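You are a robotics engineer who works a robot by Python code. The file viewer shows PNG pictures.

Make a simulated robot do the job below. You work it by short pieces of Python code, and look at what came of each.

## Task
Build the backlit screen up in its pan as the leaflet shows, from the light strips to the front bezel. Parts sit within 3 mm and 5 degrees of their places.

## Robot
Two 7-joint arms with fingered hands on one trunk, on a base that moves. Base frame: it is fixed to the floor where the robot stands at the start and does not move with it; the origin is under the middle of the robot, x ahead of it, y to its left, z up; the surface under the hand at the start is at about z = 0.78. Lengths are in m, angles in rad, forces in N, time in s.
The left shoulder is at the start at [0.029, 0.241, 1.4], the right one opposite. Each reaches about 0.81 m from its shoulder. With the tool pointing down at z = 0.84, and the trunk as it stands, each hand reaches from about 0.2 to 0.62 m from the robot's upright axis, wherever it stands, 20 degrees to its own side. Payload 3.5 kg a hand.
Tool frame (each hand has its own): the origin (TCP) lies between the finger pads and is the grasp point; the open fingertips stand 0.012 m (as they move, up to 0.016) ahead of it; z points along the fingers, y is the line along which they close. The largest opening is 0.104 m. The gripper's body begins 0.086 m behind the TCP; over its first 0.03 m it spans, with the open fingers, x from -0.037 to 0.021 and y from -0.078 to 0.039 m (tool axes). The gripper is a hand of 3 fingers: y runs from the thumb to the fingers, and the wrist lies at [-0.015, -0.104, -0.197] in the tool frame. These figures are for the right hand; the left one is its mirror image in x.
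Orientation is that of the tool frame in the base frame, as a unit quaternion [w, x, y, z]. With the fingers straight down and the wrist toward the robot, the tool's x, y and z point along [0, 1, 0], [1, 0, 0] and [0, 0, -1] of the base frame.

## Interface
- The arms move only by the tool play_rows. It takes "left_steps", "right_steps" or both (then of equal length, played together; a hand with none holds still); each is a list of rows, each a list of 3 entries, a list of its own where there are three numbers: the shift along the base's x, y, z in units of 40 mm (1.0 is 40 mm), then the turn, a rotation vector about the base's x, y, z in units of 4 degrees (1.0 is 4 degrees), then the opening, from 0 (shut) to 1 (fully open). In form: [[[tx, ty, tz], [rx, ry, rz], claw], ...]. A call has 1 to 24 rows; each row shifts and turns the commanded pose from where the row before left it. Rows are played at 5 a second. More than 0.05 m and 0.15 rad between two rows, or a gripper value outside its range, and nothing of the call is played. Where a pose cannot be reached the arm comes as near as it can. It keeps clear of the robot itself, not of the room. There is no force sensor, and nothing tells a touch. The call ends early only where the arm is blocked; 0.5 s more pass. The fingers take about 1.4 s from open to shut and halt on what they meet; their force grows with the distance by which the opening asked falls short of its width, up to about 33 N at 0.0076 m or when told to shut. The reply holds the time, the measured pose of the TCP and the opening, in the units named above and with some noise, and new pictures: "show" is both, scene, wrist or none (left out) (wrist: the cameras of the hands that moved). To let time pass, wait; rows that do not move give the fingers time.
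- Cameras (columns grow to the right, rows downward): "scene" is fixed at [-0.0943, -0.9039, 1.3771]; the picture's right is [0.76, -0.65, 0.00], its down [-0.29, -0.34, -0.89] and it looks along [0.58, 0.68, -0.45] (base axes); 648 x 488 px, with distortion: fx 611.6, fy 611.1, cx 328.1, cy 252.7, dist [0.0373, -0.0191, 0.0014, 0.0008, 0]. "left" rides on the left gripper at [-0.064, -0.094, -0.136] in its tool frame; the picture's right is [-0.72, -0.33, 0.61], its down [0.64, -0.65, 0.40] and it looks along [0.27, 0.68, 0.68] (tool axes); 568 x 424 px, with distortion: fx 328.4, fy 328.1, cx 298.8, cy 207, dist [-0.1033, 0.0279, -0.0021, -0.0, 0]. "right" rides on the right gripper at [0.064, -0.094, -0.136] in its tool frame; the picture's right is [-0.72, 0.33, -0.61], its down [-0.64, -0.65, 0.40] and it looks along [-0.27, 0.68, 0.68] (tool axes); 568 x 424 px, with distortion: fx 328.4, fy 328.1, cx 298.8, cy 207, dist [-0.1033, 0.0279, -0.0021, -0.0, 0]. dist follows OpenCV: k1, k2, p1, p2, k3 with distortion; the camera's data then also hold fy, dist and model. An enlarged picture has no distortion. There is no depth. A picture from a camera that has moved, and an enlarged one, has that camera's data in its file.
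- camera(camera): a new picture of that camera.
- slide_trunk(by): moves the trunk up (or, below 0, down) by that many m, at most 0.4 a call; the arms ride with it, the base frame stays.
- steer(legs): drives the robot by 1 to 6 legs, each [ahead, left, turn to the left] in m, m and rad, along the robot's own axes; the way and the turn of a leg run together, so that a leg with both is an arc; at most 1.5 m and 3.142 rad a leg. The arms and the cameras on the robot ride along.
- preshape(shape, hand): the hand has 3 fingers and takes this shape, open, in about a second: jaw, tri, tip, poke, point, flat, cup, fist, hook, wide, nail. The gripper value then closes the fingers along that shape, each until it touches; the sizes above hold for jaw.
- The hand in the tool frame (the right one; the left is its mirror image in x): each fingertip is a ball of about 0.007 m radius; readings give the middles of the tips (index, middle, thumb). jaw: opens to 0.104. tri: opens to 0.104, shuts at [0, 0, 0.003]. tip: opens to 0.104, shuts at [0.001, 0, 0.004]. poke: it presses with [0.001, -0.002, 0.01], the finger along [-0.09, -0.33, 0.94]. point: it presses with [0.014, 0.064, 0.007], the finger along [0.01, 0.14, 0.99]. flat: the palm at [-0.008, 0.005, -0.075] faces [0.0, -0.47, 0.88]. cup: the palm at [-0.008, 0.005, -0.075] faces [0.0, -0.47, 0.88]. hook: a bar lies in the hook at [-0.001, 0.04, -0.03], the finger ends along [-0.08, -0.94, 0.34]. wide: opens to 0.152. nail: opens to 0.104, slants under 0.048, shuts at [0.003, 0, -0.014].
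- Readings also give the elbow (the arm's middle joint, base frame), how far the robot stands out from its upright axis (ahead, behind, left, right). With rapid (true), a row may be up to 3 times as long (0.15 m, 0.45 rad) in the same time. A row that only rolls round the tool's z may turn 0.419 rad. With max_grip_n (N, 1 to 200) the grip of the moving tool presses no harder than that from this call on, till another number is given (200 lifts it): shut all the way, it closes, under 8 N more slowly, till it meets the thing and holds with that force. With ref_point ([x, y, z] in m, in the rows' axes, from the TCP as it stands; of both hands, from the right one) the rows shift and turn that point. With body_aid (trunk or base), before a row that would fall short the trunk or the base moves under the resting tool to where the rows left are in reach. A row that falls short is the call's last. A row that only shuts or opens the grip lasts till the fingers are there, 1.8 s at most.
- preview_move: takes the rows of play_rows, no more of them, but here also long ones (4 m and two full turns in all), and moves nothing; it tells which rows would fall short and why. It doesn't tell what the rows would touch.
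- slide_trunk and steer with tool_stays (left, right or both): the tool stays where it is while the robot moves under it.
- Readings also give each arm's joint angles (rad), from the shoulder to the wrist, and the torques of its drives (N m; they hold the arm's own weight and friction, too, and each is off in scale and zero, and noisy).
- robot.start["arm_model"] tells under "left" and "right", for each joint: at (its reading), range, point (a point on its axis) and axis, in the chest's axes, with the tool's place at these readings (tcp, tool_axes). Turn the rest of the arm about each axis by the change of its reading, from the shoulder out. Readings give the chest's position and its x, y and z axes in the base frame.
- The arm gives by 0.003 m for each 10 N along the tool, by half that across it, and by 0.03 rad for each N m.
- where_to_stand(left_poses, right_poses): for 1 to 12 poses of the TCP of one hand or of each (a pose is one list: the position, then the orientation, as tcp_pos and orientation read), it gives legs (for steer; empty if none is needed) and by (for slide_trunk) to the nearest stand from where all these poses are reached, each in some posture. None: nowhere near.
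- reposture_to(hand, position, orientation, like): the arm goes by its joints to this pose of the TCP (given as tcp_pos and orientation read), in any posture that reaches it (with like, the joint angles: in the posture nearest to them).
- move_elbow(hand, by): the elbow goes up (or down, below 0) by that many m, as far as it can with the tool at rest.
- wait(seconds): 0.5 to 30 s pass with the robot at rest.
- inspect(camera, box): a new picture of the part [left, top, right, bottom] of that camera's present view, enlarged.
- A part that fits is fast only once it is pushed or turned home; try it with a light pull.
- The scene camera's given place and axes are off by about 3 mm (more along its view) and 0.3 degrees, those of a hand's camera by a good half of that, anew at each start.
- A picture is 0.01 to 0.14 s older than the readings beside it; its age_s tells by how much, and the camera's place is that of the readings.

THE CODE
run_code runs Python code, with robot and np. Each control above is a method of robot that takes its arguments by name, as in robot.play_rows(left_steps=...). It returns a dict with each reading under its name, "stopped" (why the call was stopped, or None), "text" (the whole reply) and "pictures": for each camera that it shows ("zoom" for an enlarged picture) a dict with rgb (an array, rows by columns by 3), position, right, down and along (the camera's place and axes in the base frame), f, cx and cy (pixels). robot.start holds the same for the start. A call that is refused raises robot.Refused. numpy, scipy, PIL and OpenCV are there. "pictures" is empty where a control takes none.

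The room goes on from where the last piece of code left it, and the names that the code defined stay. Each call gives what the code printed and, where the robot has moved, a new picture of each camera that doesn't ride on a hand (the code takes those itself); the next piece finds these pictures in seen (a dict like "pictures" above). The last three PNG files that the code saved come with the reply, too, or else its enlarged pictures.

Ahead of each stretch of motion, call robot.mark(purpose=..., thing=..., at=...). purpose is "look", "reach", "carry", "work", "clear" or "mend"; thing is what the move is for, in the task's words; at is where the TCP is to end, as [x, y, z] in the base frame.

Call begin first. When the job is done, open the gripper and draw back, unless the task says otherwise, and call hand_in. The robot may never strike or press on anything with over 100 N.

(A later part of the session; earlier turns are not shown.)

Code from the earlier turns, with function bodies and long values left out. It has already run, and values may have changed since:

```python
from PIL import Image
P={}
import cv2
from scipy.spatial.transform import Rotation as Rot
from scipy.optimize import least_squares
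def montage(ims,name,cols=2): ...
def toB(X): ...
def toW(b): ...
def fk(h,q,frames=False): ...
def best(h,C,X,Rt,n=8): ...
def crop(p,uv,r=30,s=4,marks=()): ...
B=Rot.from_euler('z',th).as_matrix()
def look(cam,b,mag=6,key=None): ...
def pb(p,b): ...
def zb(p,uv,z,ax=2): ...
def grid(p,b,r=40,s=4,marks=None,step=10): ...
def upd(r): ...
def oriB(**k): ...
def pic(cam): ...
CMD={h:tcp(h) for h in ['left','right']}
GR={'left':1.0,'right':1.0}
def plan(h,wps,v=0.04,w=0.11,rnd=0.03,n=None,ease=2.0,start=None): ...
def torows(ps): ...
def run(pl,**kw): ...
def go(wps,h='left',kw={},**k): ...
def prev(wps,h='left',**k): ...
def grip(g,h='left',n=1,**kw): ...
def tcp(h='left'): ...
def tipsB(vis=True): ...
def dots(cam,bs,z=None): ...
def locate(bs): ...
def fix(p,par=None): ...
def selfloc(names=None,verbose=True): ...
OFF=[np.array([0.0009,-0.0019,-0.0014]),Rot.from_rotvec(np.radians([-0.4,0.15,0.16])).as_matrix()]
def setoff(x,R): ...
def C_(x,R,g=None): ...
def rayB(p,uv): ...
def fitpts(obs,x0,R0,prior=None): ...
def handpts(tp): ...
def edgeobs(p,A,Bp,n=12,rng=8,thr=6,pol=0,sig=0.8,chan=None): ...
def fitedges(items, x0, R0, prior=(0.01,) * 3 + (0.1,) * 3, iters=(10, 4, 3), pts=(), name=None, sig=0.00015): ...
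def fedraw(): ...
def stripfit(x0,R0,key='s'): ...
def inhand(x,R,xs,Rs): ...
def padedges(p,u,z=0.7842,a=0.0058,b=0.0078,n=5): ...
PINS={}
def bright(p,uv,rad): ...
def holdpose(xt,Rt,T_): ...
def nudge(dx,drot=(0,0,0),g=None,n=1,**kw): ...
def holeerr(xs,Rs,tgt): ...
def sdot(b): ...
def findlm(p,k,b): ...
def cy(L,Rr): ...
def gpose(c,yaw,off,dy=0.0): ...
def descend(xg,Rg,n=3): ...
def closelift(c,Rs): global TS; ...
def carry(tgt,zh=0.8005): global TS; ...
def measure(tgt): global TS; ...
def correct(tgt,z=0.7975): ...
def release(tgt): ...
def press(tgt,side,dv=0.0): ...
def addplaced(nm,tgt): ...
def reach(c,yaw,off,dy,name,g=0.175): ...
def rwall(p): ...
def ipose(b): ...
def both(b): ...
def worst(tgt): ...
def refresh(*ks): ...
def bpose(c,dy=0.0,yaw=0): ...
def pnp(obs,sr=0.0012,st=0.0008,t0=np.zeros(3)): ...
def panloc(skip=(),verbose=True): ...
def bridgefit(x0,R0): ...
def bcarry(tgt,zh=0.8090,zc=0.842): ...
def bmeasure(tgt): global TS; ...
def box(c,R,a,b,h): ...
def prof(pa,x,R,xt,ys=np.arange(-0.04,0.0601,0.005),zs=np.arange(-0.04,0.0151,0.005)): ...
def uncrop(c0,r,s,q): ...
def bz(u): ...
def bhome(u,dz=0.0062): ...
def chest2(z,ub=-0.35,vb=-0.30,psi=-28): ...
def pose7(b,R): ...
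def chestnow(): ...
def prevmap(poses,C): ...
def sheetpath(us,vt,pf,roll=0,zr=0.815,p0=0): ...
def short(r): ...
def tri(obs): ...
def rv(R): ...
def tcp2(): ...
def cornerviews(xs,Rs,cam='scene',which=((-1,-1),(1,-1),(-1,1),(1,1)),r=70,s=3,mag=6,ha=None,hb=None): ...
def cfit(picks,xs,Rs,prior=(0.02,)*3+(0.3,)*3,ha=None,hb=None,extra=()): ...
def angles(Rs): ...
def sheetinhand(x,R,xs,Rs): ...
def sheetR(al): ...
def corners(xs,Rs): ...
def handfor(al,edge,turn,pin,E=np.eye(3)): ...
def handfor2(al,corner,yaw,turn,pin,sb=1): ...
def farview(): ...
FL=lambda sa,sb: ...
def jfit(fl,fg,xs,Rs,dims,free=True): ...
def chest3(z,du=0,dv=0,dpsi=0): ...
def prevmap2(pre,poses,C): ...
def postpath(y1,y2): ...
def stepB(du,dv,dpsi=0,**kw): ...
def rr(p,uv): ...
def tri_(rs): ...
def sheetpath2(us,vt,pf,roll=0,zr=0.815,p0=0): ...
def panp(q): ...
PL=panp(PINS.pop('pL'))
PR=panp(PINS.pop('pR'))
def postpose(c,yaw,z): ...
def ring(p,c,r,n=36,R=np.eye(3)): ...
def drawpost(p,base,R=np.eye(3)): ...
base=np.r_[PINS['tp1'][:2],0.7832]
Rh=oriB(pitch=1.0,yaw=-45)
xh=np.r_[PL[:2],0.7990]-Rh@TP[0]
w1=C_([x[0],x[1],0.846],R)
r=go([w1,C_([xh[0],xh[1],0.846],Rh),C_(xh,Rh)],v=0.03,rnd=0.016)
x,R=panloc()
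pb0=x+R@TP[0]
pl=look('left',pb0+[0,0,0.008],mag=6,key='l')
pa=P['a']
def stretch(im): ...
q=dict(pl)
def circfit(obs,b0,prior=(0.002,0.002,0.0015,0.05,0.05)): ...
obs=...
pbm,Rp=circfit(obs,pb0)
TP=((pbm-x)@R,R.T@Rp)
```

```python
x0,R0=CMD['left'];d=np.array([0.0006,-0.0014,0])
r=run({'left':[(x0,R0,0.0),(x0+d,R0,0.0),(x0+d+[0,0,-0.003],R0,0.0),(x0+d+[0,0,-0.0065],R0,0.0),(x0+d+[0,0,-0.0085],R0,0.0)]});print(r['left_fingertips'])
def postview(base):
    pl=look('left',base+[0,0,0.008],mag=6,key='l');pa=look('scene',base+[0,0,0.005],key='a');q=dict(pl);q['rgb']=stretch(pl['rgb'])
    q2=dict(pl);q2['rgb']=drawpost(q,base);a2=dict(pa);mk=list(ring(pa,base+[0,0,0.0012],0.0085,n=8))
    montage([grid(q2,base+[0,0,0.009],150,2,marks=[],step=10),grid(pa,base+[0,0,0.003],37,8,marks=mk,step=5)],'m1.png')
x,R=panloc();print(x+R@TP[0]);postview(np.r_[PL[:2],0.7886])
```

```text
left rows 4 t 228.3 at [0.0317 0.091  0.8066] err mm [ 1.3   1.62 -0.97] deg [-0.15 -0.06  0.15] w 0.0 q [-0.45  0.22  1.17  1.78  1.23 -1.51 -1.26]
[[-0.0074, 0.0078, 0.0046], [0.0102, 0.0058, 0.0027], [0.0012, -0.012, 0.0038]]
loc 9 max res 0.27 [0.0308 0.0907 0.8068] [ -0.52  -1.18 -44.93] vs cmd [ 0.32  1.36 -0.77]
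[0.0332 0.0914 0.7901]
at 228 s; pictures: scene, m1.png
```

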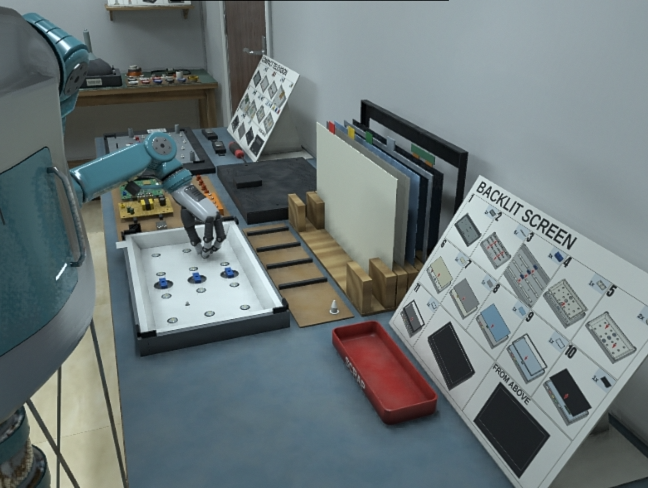

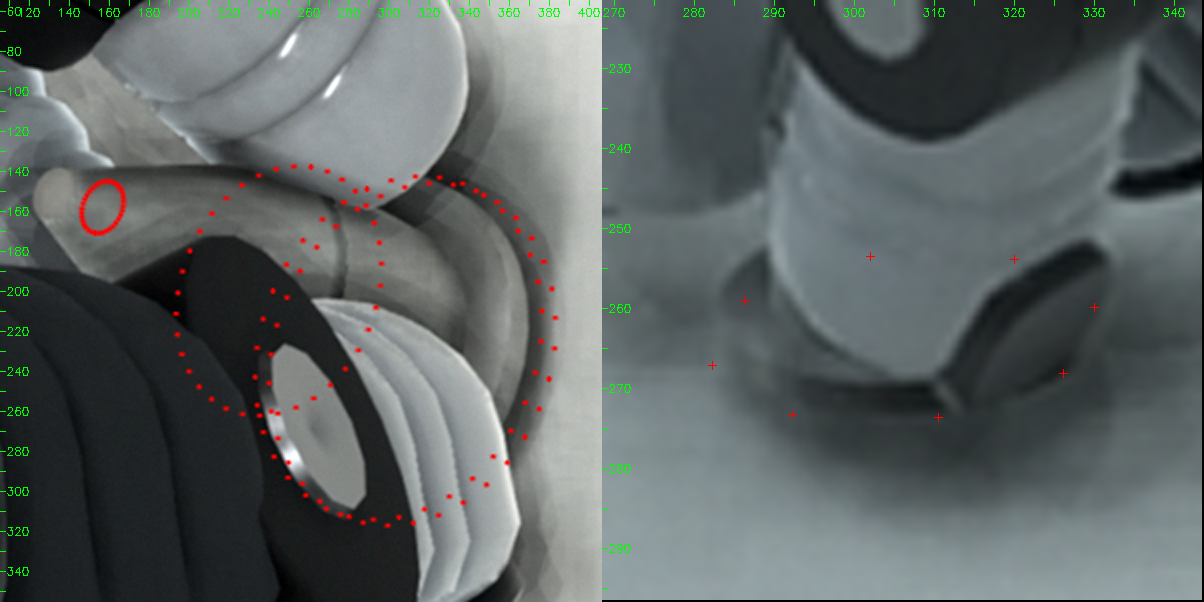

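```python
robot.mark(purpose='work',thing='post',at=[float(t) for t in toW([PL[0],PL[1],0.803])])
x0,R0=CMD['left']
r=run({'left':[(x0,R0,0.0),(x0+[0,0,-0.001],R0,0.0),(x0+[0,0,-0.0038],R0,0.0),(x0+[0,0,-0.0062],R0,0.0)]},max_grip_n=12);print(r['left_fingertips'])
x,R=panloc();postview(np.r_[PL[:2],0.7886])
```

```text
left rows 3 t 229.2 at [0.031  0.0888 0.8046] err mm [ 0.54 -0.55  3.15] deg [-0.22 -0.1   0.05] w 0.0002 q [-0.45  0.22  1.16  1.77  1.23 -1.51 -1.27]
[[-0.0061, 0.0058, 0.006], [0.0109, 0.0056, 0.0025], [-0.0002, -0.0095, 0.0034]]
loc 9 max res 0.29 [0.03   0.0902 0.8038] [ -0.61  -1.27 -44.91] vs cmd [-0.48  0.85  2.36]
at 229 s; pictures: scene, m1.png
```

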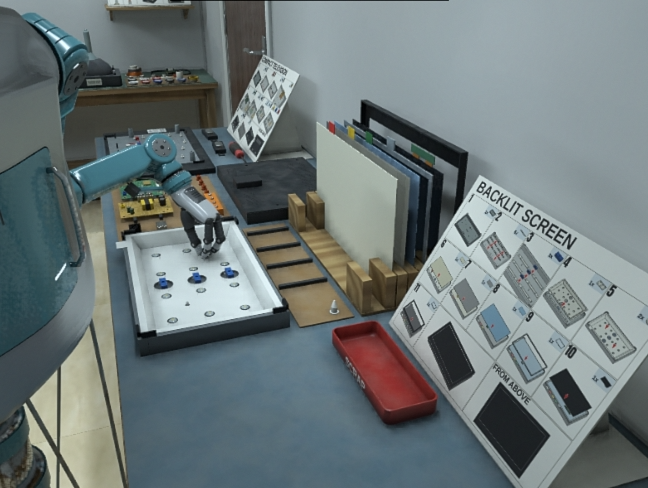

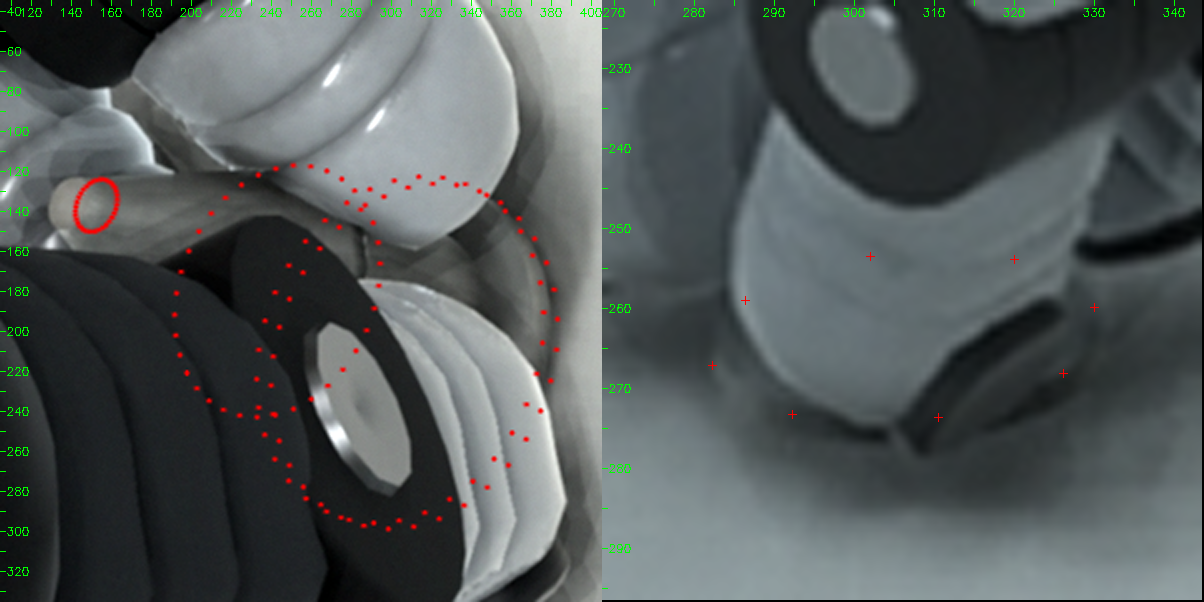

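```python
x0,R0=CMD['left']
r=run({'left':[(x0,R0,0.0),(x0+[0,0,0.004],R0,0.0),(x0+[0,0,0.0078],R0,0.0)]},max_grip_n=2);print(r['left_fingertips'])
x,R=panloc();postview(np.r_[PL[:2],0.7886])
```

```text
left rows 2 t 230.1 at [0.0312 0.09   0.8076] err mm [ 0.81  0.63 -1.63] deg [-0.29 -0.05  0.18] w 0.0001 q [-0.45  0.22  1.17  1.78  1.24 -1.52 -1.26]
[[-0.0074, 0.0062, 0.0045], [0.0113, 0.0075, 0.003], [-0.001, -0.0096, 0.0039]]
loc 9 max res 0.26 [0.0298 0.0905 0.8079] [ -0.65  -1.18 -44.92] vs cmd [-0.64  1.17 -1.26]
at 230 s; pictures: scene, m1.png
```

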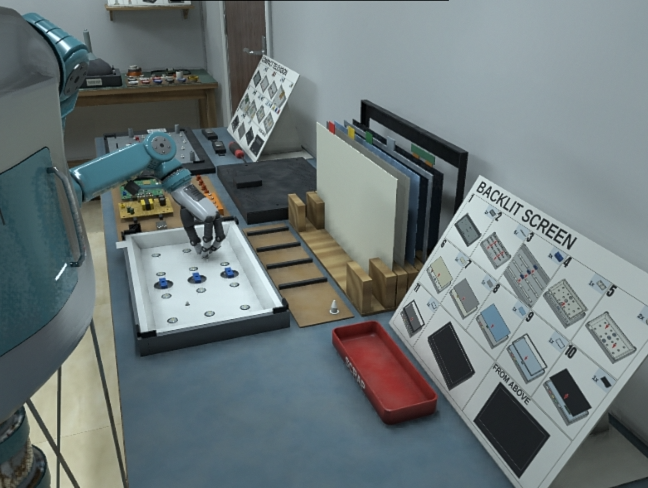

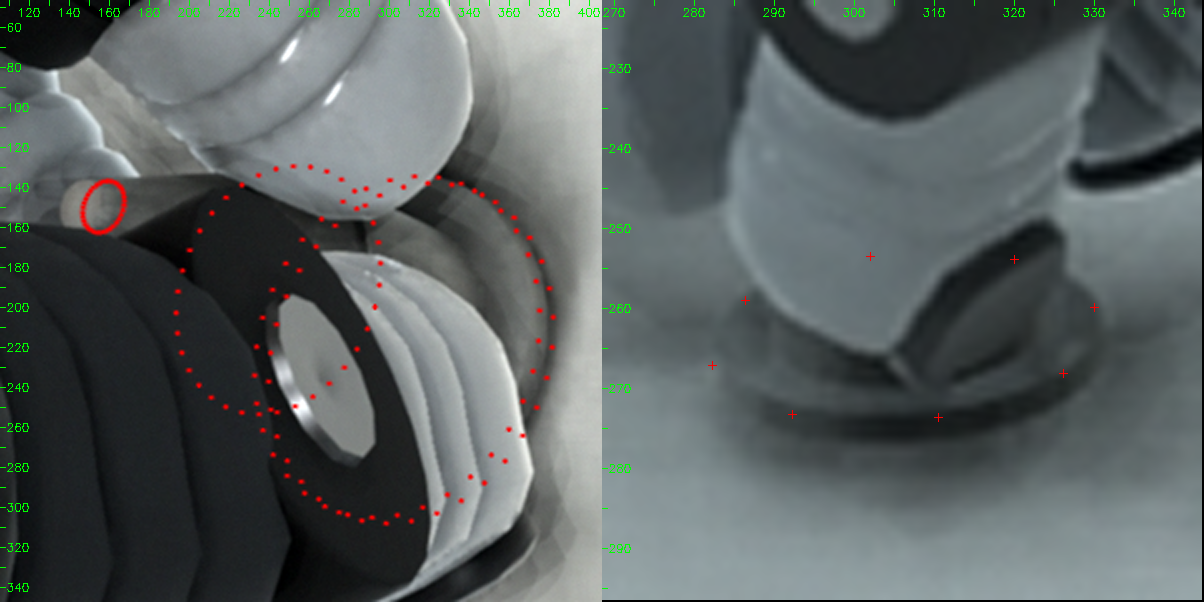

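```python
x0,R0=CMD['left'];PINS['tp2']=np.array([0.2168,-0.2005,0.8076])
xg,Rg=postpose(PINS['tp2'],-75,0.826)
robot.mark(purpose='reach',thing='post',at=[float(t) for t in toW([xg[0],xg[1],0.7995])])
OFF[0]=np.array([0.0015,0.0015,-0.0007]);OFF[1]=np.eye(3)
ps=plan('left',[(x0+[0,0,0.04],R0,0.22),C_(xg+[-0.003,0,0.022],Rg,0.23),C_(xg,Rg,0.23)],v=0.032,rnd=0.018,start=(x0,R0))
ps=[(x0,R0,0.0)]+[(p_[0],p_[1],max(p_[2],0.2)) for p_ in ps]
r=run({'left':ps});x,R=tcp2();print((x-xg)*1000)
base=np.r_[PINS['tp2'][:2],0.7832]
pl=look('left',base+[0,0,0.01],mag=4,key='l');pa=look('scene',base+[0,0,0.02],key='a');pc=look('scene',PL,key='c')
montage([drawpost(pl,base),drawpost(pa,base),crop(pc,pb(pc,PL+[0,0,0.004]),55,4),crop({'rgb':drawpost(pc,np.r_[PL[:2],0.7886])},pb(pc,PL+[0,0,0.004]),55,4)],'m1.png',cols=2)
```

```text
left rows 16 t 235.3 at [ 0.2134 -0.2027  0.8254] err mm [ 0.37 -1.36 -1.35] deg [0.01 0.   0.03] w 0.0232 q [ 0.26  0.4   0.29  1.59  0.92 -1.51 -1.02]
[-0.7546 -1.5841 -0.2238]
at 235 s; pictures: scene, m1.png
```

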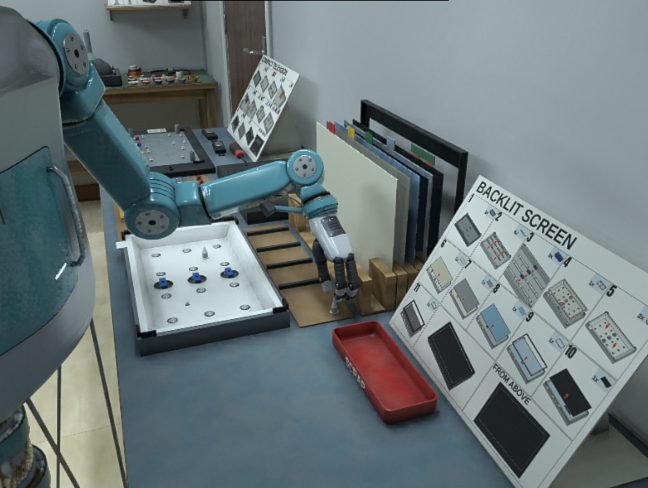

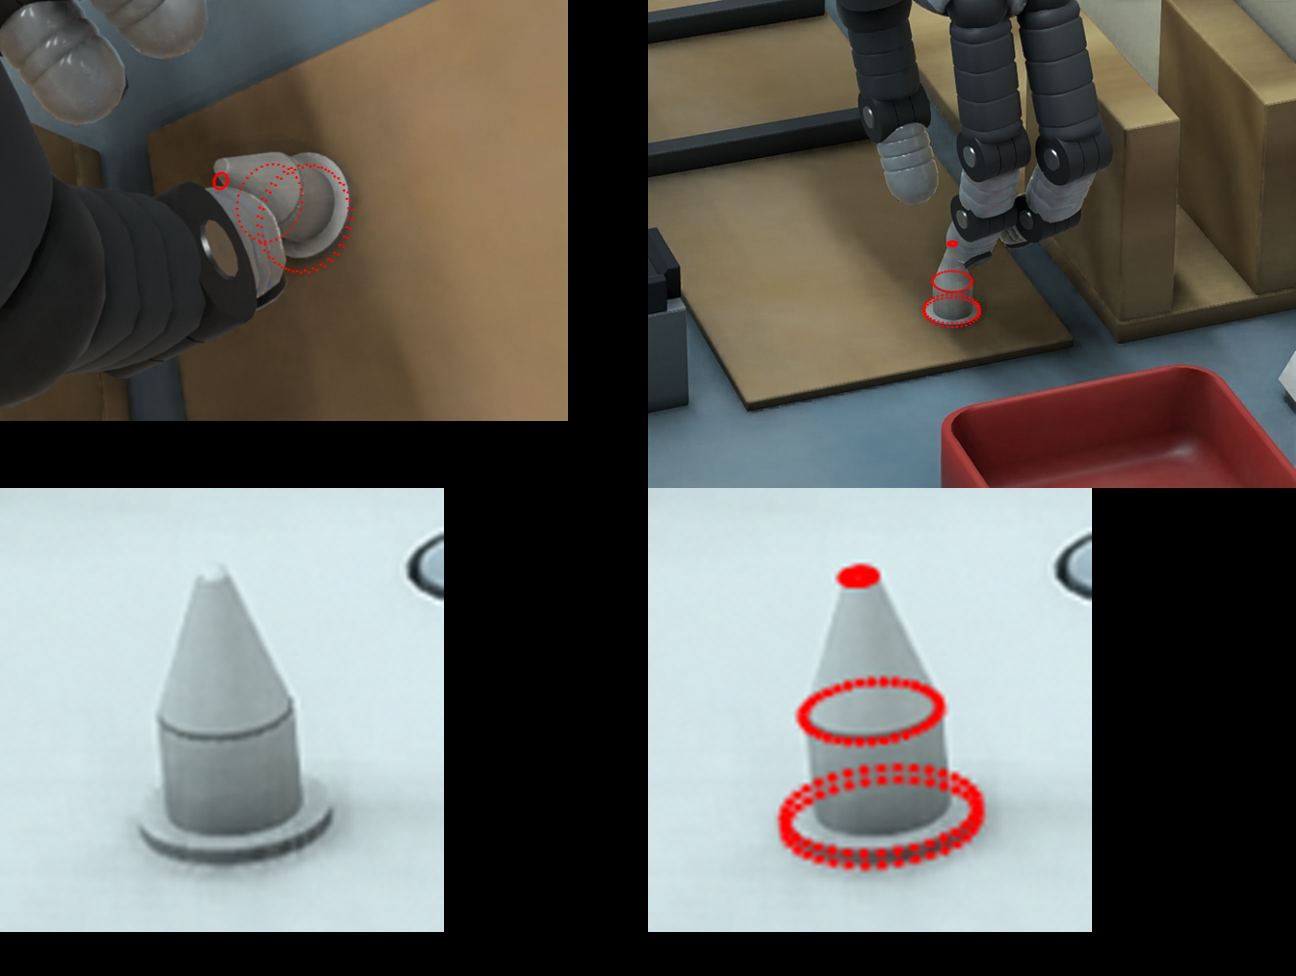

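```python
tipc=zb(pl,(222.5,165),0.8076);xc,R=tcp();print(tipc,xc)
setoff(xc,R);xg,Rg=postpose(tipc,-75,0.7998)
r=go([C_(xg+[0,0,0.014],Rg,0.23),C_(xg,Rg,0.22)],n=5,ease=1.5,rnd=0.005)
x,R=tcp2();print(x)
r=grip(0.0,max_grip_n=2);print(r['left_fingertips'])
pl=look('left',base+[0,0,0.01],mag=4,key='l');pa=look('scene',base+[0,0,0.01],key='a')
montage([drawpost(pl,base),drawpost(pa,base)],'m1.png',cols=2)
```

```text
[ 0.2159 -0.2026  0.8076] [ 0.2134 -0.2027  0.8254]
left rows 5 t 236.6 at [ 0.2157 -0.2007  0.7988] err mm [ 2.46 -0.12 -2.4 ] deg [-0.01  0.02  0.06] w 0.0232 q [ 0.26  0.39  0.28  1.51  0.92 -1.45 -1.08]
[ 0.2153 -0.2008  0.7996]
left rows 1 t 237.9 at [ 0.2158 -0.2008  0.7991] err mm [ 2.53 -0.22 -2.03] deg [-0.   -0.03  0.06] w 0.0047 q [ 0.26  0.39  0.28  1.51  0.92 -1.45 -1.08]
[[-0.0066, 0.0097, 0.0039], [0.0106, 0.0054, 0.0041], [0.0001, -0.014, 0.0034]]
at 238 s; pictures: scene, m1.png
```

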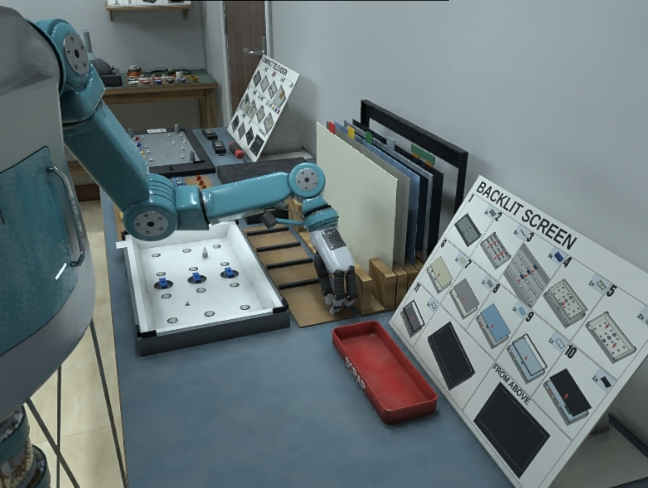

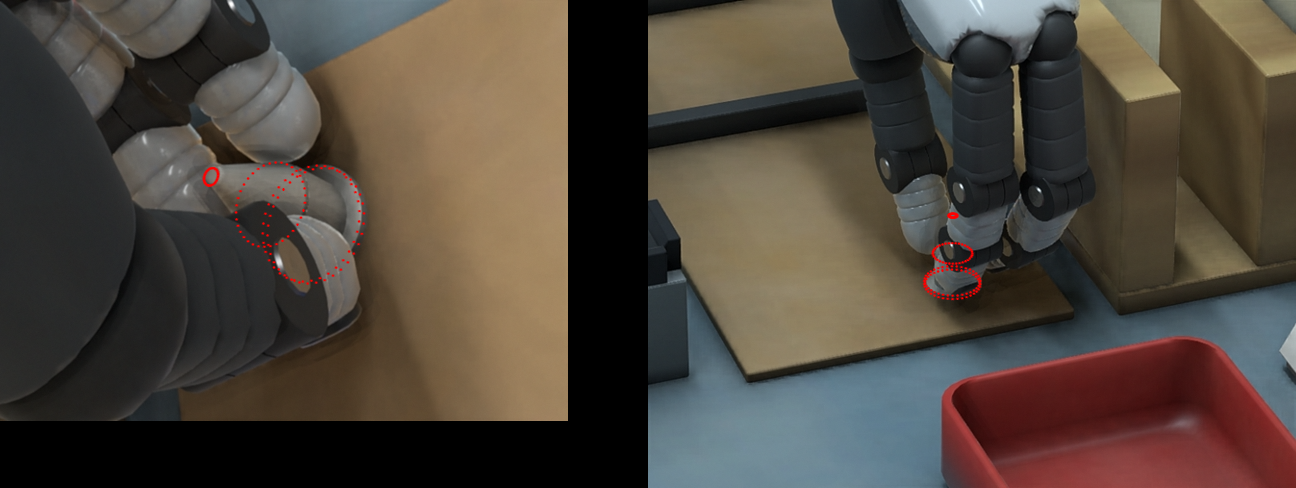

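```python
x,R=tcp2();setoff(x,R);PINS.pop('tp2')
Rh=oriB(pitch=1.0,yaw=-48);xh=np.r_[PR[:2],0.7990]-Rh@TP[0]
robot.mark(purpose='carry',thing='post',at=[float(t) for t in toW([xh[0],xh[1],0.805])])
w1=C_([x[0],x[1],0.846],R);OFF[0]=np.array([0.0008,0.0010,-0.0015]);OFF[1]=np.eye(3)
wps=[w1,C_([xh[0]+0.01,xh[1]-0.005,0.844],Rh),C_(xh,Rh)];prev(wps,v=0.03,rnd=0.016)
r=go(wps,v=0.03,rnd=0.016);print(r['left_fingertips'])
x,R=panloc();pb0=x+R@TP[0];print(pb0,PR);postview(pb0)
```

```text
13 every row is in reach
left fingertips at the last pose, as now bent (base frame): [[0.342, -0.013, 0.813], [0.356, -0.002, 0.813], [0.339, 0.012, 0.813]]
left rows 13 t 240.9 at [-0.0328 -0.0945  0.8154] err mm [ 2.31  0.06 -1.77] deg [ 0.2  -0.03 -0.28] w 0.0 q [-0.9   0.19  0.55  2.37  0.97 -0.95 -0.73]
[[-0.0066, 0.0032, 0.0045], [0.0111, 0.0021, 0.0041], [-0.0003, -0.0058, 0.0028]]
loc 5 max res 0.27 [-0.0341 -0.0931  0.8153] [ -0.23  -0.93 -48.33] vs cmd [ 1.02  1.48 -1.87]
[-0.0316 -0.0925  0.7986] [-0.0319 -0.093   0.7957]
at 241 s; pictures: scene, m1.png
```

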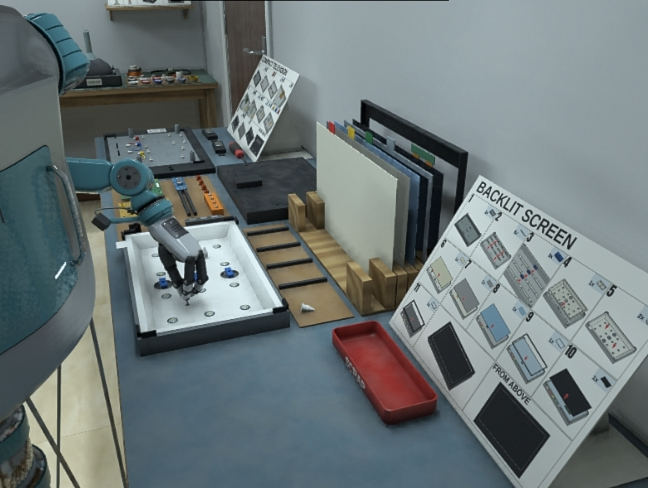

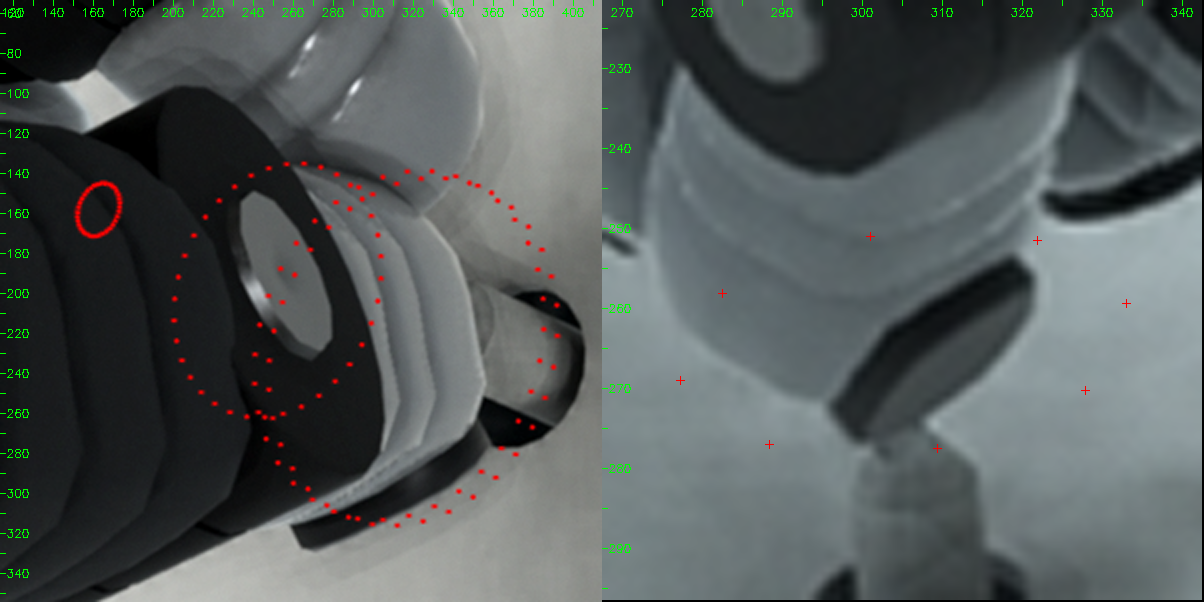

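```python
ps_=pic('scene');c=zb(ps_,(307,308),0.789);print(c)
pa=look('scene',c,key='a');Image.fromarray(grid(pa,c,70,7,marks=[],step=5)).save('m1.png')
p=pic('left');Image.fromarray(p['rgb']).resize((1136,848),Image.LANCZOS).save('l.png')
Image.fromarray(pa['rgb']).resize((1296,976),Image.LANCZOS).save('m2.png')
```

```text
[ 0.1716 -0.18    0.789 ]
at 243 s; pictures: m1.png, l.png, m2.png
```

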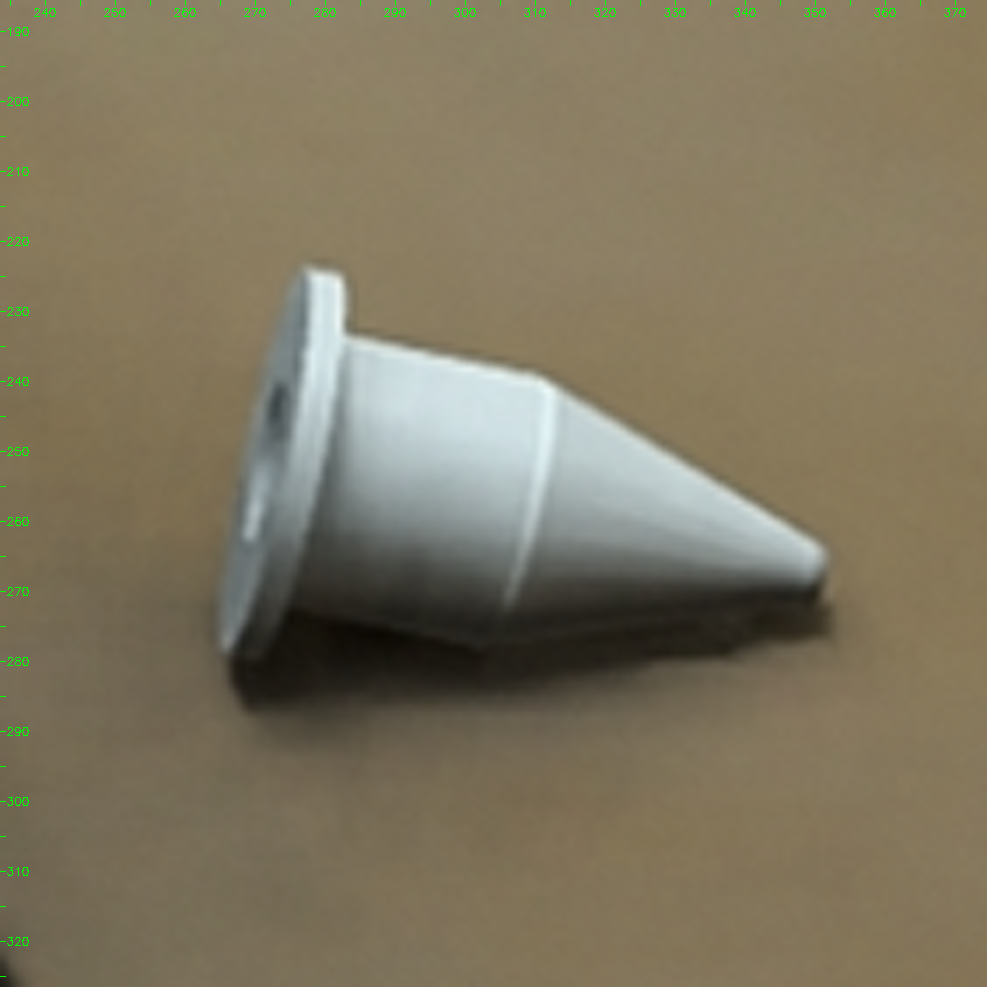

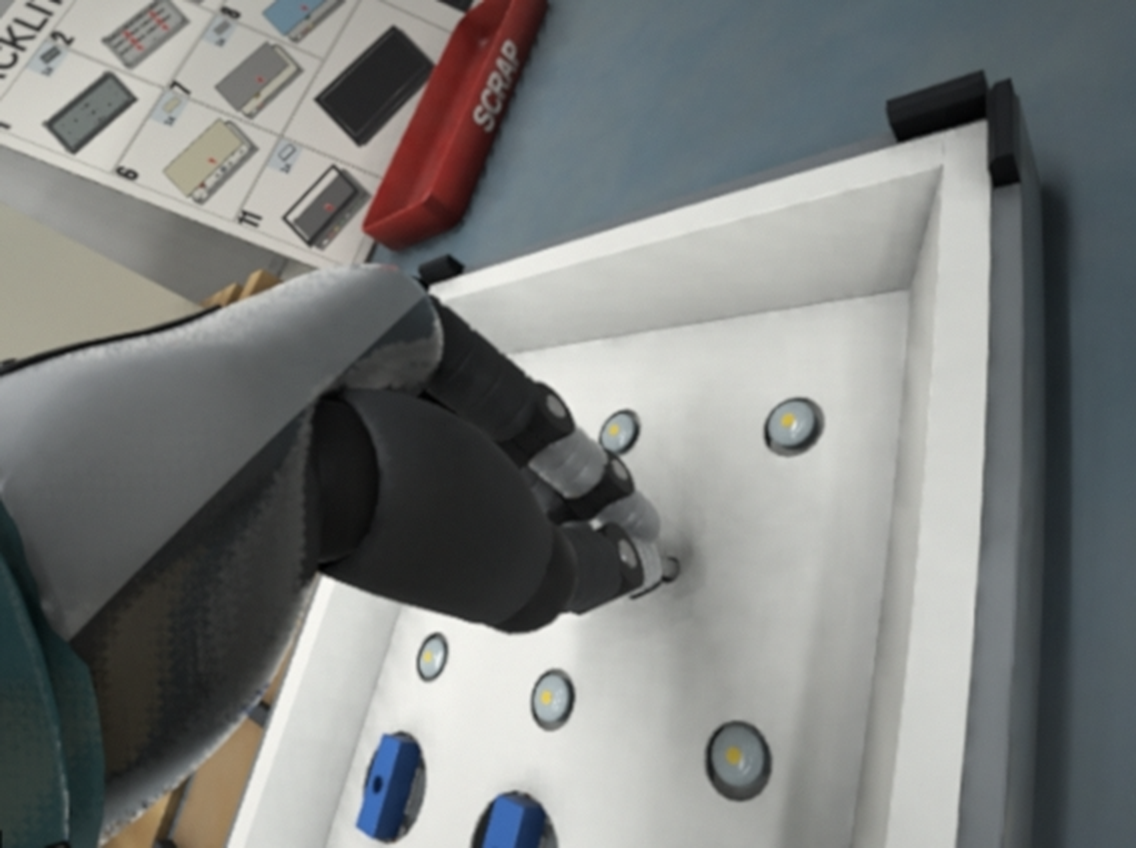

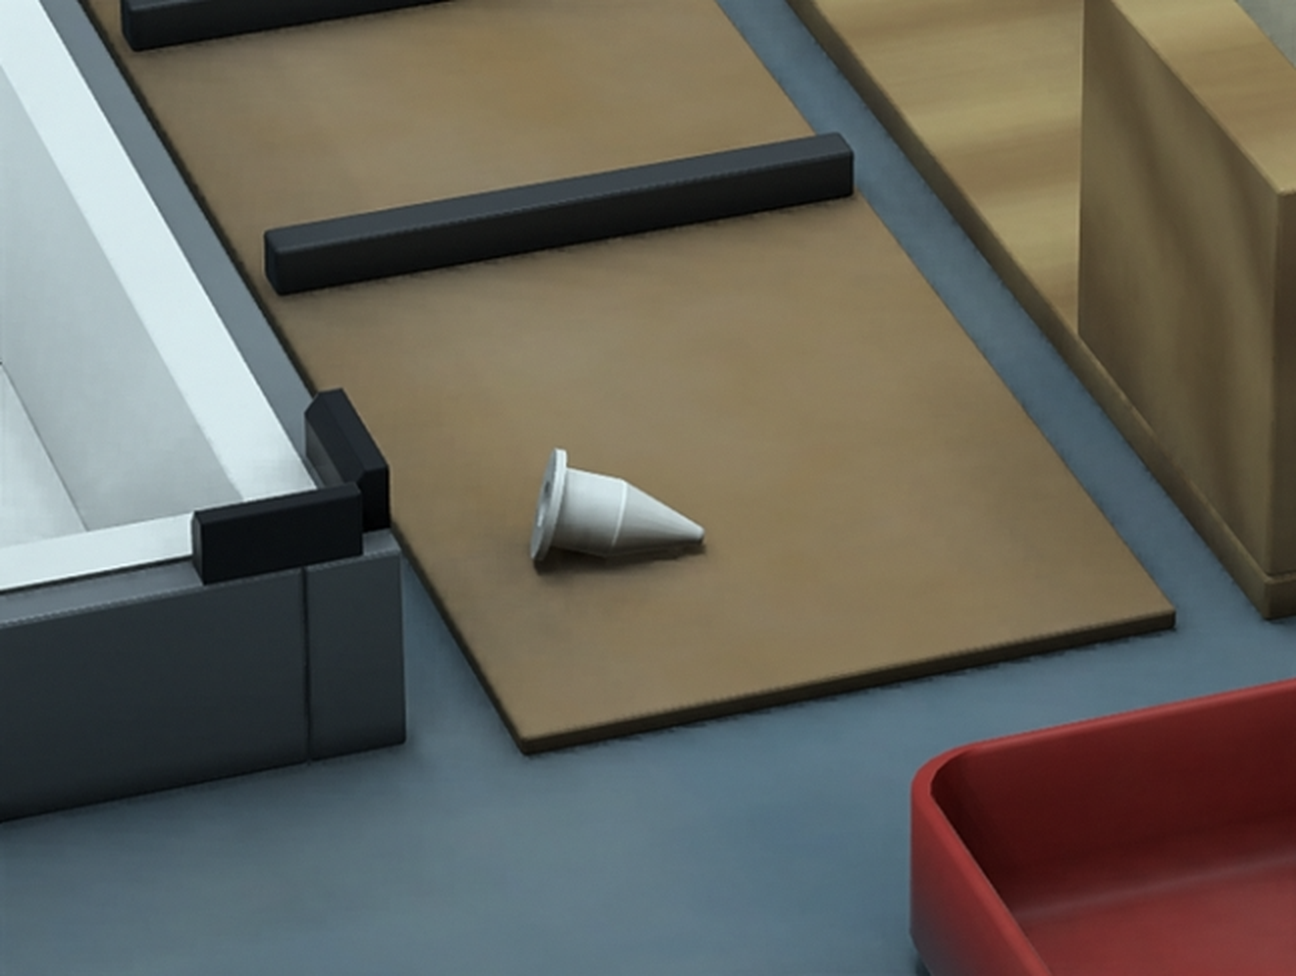

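```python
pa0=P['a'];pa=look('scene',c,key='a');print('change',np.abs(pa['rgb'].astype(float)-pa0['rgb']).reshape(-1,3).mean(1).max())
fc=zb(pa,(271.3,251.3),0.7832+0.0082);tp=zb(pa,(350.3,267.5),0.7832+0.0016);print(fc,tp,np.linalg.norm(tp-fc));n_=(tp-fc)/np.linalg.norm(tp-fc);hd_=np.degrees(np.arctan2(n_[1],n_[0]));print(n_,hd_)
gc=fc+n_*0.0068;print(gc)
def sideR(psi,roll):
    # z heading psi, rolled by roll from straight down, camera side up
    return Rot.from_euler('z',psi,degrees=True).as_matrix()@Rot.from_euler('y',-roll,degrees=True).as_matrix()@oriB(yaw=90)
print(sideR(-80,60))
x0,R0=CMD['left']
for psi in(-85,-60):
    ps=[(x0+[0,0,0.03],R0),([0.10,-0.15,0.88],oriB(yaw=20)),([0.17,-0.18,0.85],oriB(yaw=90+hd_)),([0.17,-0.18,0.79],oriB(yaw=90+hd_)),([0.17,-0.18,0.84],oriB(yaw=90+hd_)),([0.19,-0.16,0.85],sideR(psi/2,25)),([0.205,-0.135,0.83],sideR(psi,62)),([0.205,-0.135,0.793],sideR(psi,62)),([0.205,-0.135,0.84],sideR(psi,55)),([0.205,-0.135,0.84],oriB()),([0.205,-0.135,0.797],oriB())]
    print(psi,robot.preview_move(left_steps=torows([(x0,R0,0.2)]+[(np.array(a,float),b,0.2) for a,b in ps]))['text'].split('\n')[0])
```

```text
change 4.666666666666667
[ 0.1618 -0.1779  0.7914] [ 0.1849 -0.1848  0.7848] 0.02496377825222535
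[ 0.9237 -0.2774 -0.2644] -16.71549635668548
[ 0.1681 -0.1797  0.7896]
[[-0.0868  0.9848  0.1504]
 [ 0.4924  0.1736 -0.8529]
 [-0.866   0.     -0.5   ]]
-85 left hand would fall short: row 2, 3 (row 2: joint 4 at its end (1 is at the shoulder); short by 0.118 m and 0.942 rad; another posture of the arm reaches the last pose; with body_aid the robot looks for a place from which the rows are in reach)
-60 left hand would fall short: row 2, 3 (row 2: joint 4 at its end (1 is at the shoulder); short by 0.118 m and 0.942 rad; another posture of the arm reaches the last pose; with body_aid the robot looks for a place from which the rows are in reach)
at 245 s; pictures: scene, 3414_zoom.png
```

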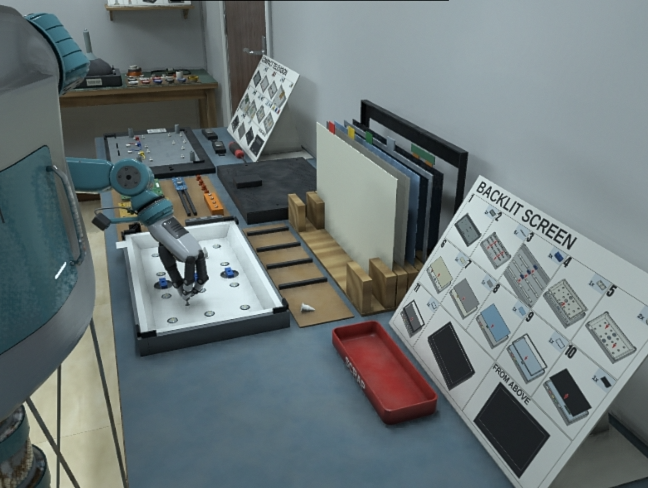

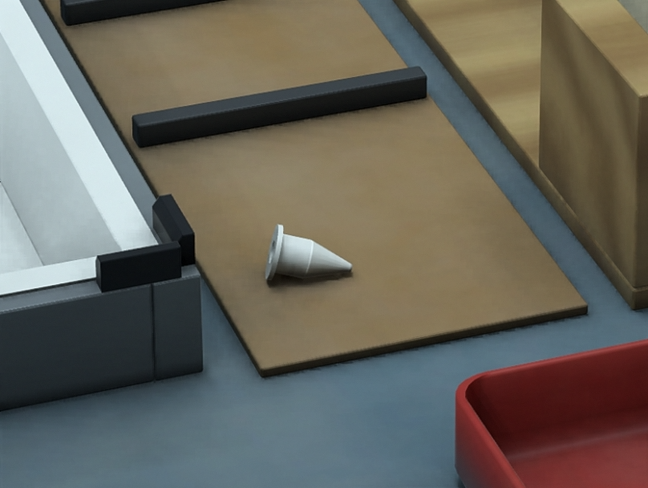

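```python
for psi in(-85,-60):
    ps=[(x0+[0,0,0.03],R0),([0.15,-0.15,0.86],oriB(yaw=-20)),([0.17,-0.18,0.85],oriB(yaw=25)),([0.17,-0.18,0.85],oriB(yaw=90+hd_)),([0.17,-0.18,0.79],oriB(yaw=90+hd_)),([0.17,-0.18,0.84],oriB(yaw=90+hd_)),([0.19,-0.16,0.85],sideR((psi+hd_)/2,25)),([0.205,-0.135,0.83],sideR(psi,62)),([0.205,-0.135,0.793],sideR(psi,62)),([0.205,-0.135,0.84],sideR(psi,55)),([0.205,-0.135,0.84],oriB()),([0.205,-0.135,0.797],oriB())]
    print(psi,robot.preview_move(left_steps=torows([(x0,R0,0.2)]+[(np.array(a,float),b,0.2) for a,b in ps]))['text'].split('\n')[0])
c_,Rc_=chestnow()
for pose in[([0.17,-0.18,0.79],oriB(yaw=73)),([0.205,-0.135,0.793],sideR(-85,62))]:
    b_=best('left',(c_,Rc_),toW(pose[0]),B@pose[1],n=14);print(b_ and (round(b_[0],2),b_[1].round(2),toB(c_+Rc_@fk('left',b_[1],True)[2][3])))
```

```text
-85 every row is in reach
-60 every row is in reach
(np.float64(0.24), array([ 0.27, -0.13,  0.17,  1.67, -0.82, -1.77,  1.44]), array([-0.1378, -0.1868,  0.9492]))
(np.float64(1.12), array([-0.03,  1.15, -0.75,  1.37,  0.9 ,  0.52,  1.42]), array([-0.062 ,  0.1151,  1.0971]))
at 247 s; pictures: scene
```

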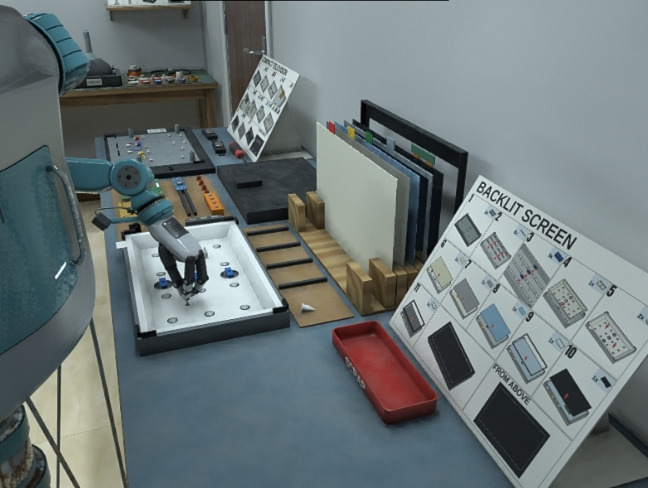

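```python
robot.mark(purpose='mend',thing='post',at=[float(t) for t in toW([gc[0],gc[1],0.79])])
Rg=oriB(yaw=90+hd_)
wps=[(x0+[0.003,0,0.034],R0,0.1),(np.array([0.15,-0.16,0.855]),oriB(yaw=-15),0.4),(np.array([gc[0],gc[1],0.835]),Rg,0.8)]
prev(wps,v=0.034,w=0.14,rnd=[0.014,0.06])
r=go(wps,v=0.034,w=0.14,rnd=[0.014,0.06])
r=upd(robot.preshape(shape='nail',hand='left'));GR['left']=1.0;print(r['left_fingertips'],r['left_grip_width'])
x,R=tcp2();pa=look('scene',x+[0,0,-0.005],mag=4,key='a');Image.fromarray(pa['rgb']).resize((1296,976),Image.LANCZOS).save('m2.png')
pl=look('left',gc,mag=6,key='l');p=pic('left');montage([p['rgb'],grid(pl,gc,140,2,step=20)],'m1.png')
```

```text
20 every row is in reach
left fingertips at the last pose, as now bent (base frame): [[0.512, -0.153, 0.831], [0.497, -0.145, 0.831], [0.501, -0.158, 0.832]]
left rows 20 t 252.0 at [ 0.1711 -0.1797  0.836 ] err mm [3.   0.02 1.02] deg [ 0.1   0.22 -0.15] w 0.0849 q [ 0.3   0.01  0.03  1.79 -0.71 -2.    1.44]
[[-0.0009, 0.055, 0.0032], [0.0093, -0.0044, -0.0417], [-0.0005, -0.059, 0.0012]] 0.0934
at 254 s; pictures: scene, m2.png, m1.png
```

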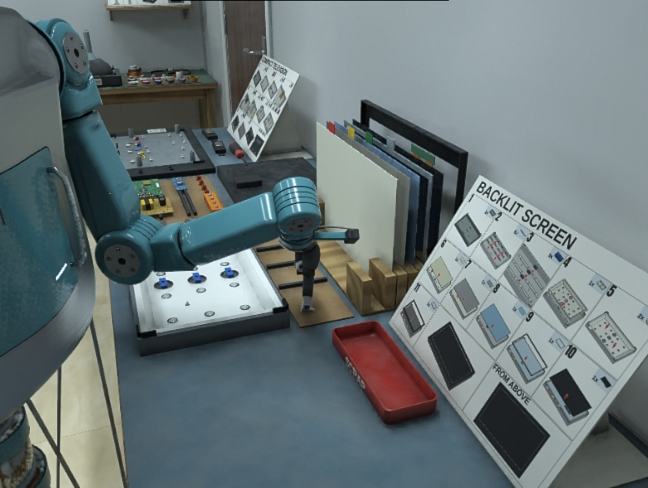

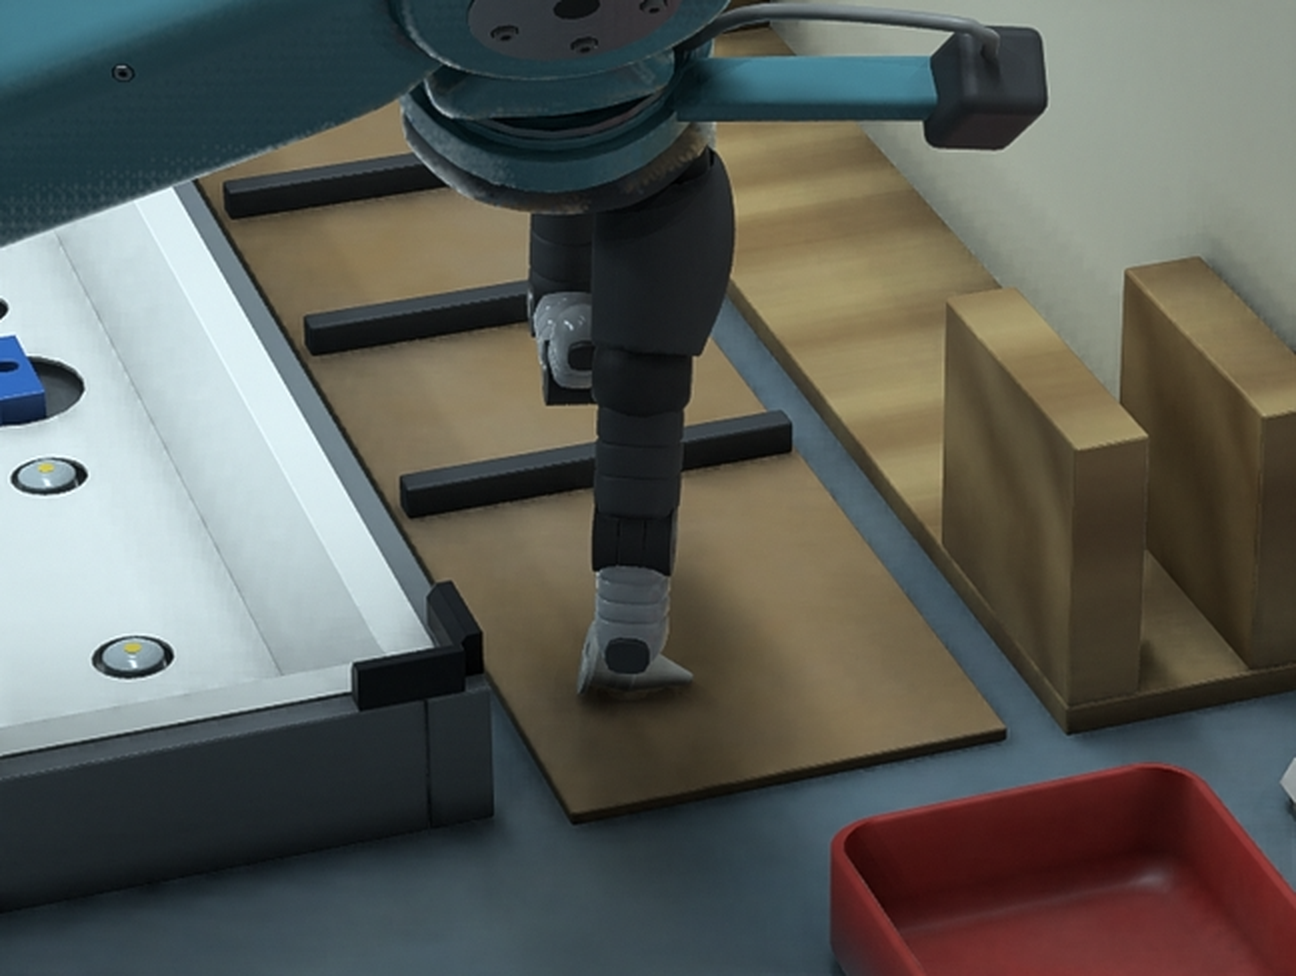

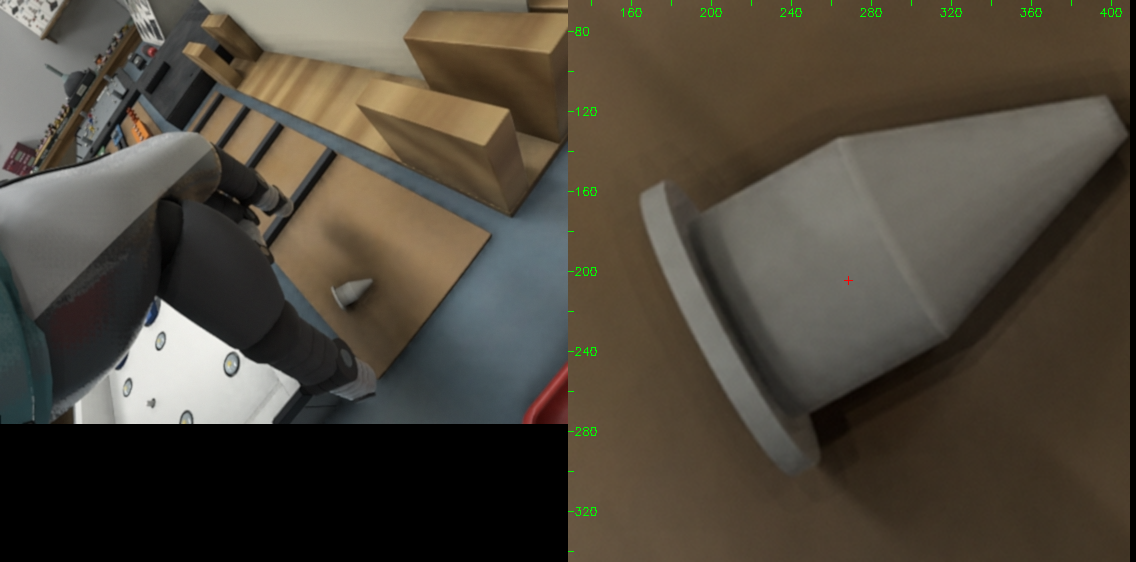

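```python
fcl=zb(pl,(211,229),0.7914);tpl=zb(pl,(403,122),0.7848);print(fcl,tpl,np.linalg.norm(tpl-fcl),tri([(pa0,(273.5,251.5)),(pl,(211,229))]),tri([(pa0,(350.3,267.5)),(pl,(403,122))]))
n2=(tpl-fcl)/np.linalg.norm(tpl-fcl);hd2=np.degrees(np.arctan2(n2[1],n2[0]));gc2=fcl+n2*0.0062;print(hd2,gc2)
xc,R=tcp();setoff(xc,R);Rg=oriB(yaw=90+0.5*(hd2+hd_))
r=go([C_([gc2[0],gc2[1],0.808],Rg,0.25)],n=5,ease=1.5);print(r['left_fingertips'],r['left_grip_width'])
x,R=tcp2();pa=look('scene',x+[0,0,-0.005],mag=6,key='a');pl=look('left',x+[0,0,-0.005],mag=3,key='l')
montage([pa['rgb'],pl['rgb']],'m1.png')
```

```text
[ 0.1619 -0.1769  0.7914] [ 0.1842 -0.1838  0.7848] 0.024264248551310676 (array([ 0.1623, -0.1772,  0.7912]), np.float64(1.0020596442635195)) (array([ 0.1846, -0.1842,  0.7847]), np.float64(0.9752880149831847))
-17.191529518259703 [ 0.1676 -0.1787  0.7897]
left rows 5 t 257.0 at [ 0.1663 -0.1784  0.8062] err mm [ 1.86 -0.2  -1.  ] deg [0.14 0.05 0.  ] w 0.0357 q [ 0.26 -0.    0.04  1.74 -0.7  -1.92  1.49]
[[-0.0024, 0.021, -0.014], [0.0096, -0.0029, -0.0469], [-0.002, -0.0218, -0.0156]] 0.0357
at 257 s; pictures: scene, m1.png
```

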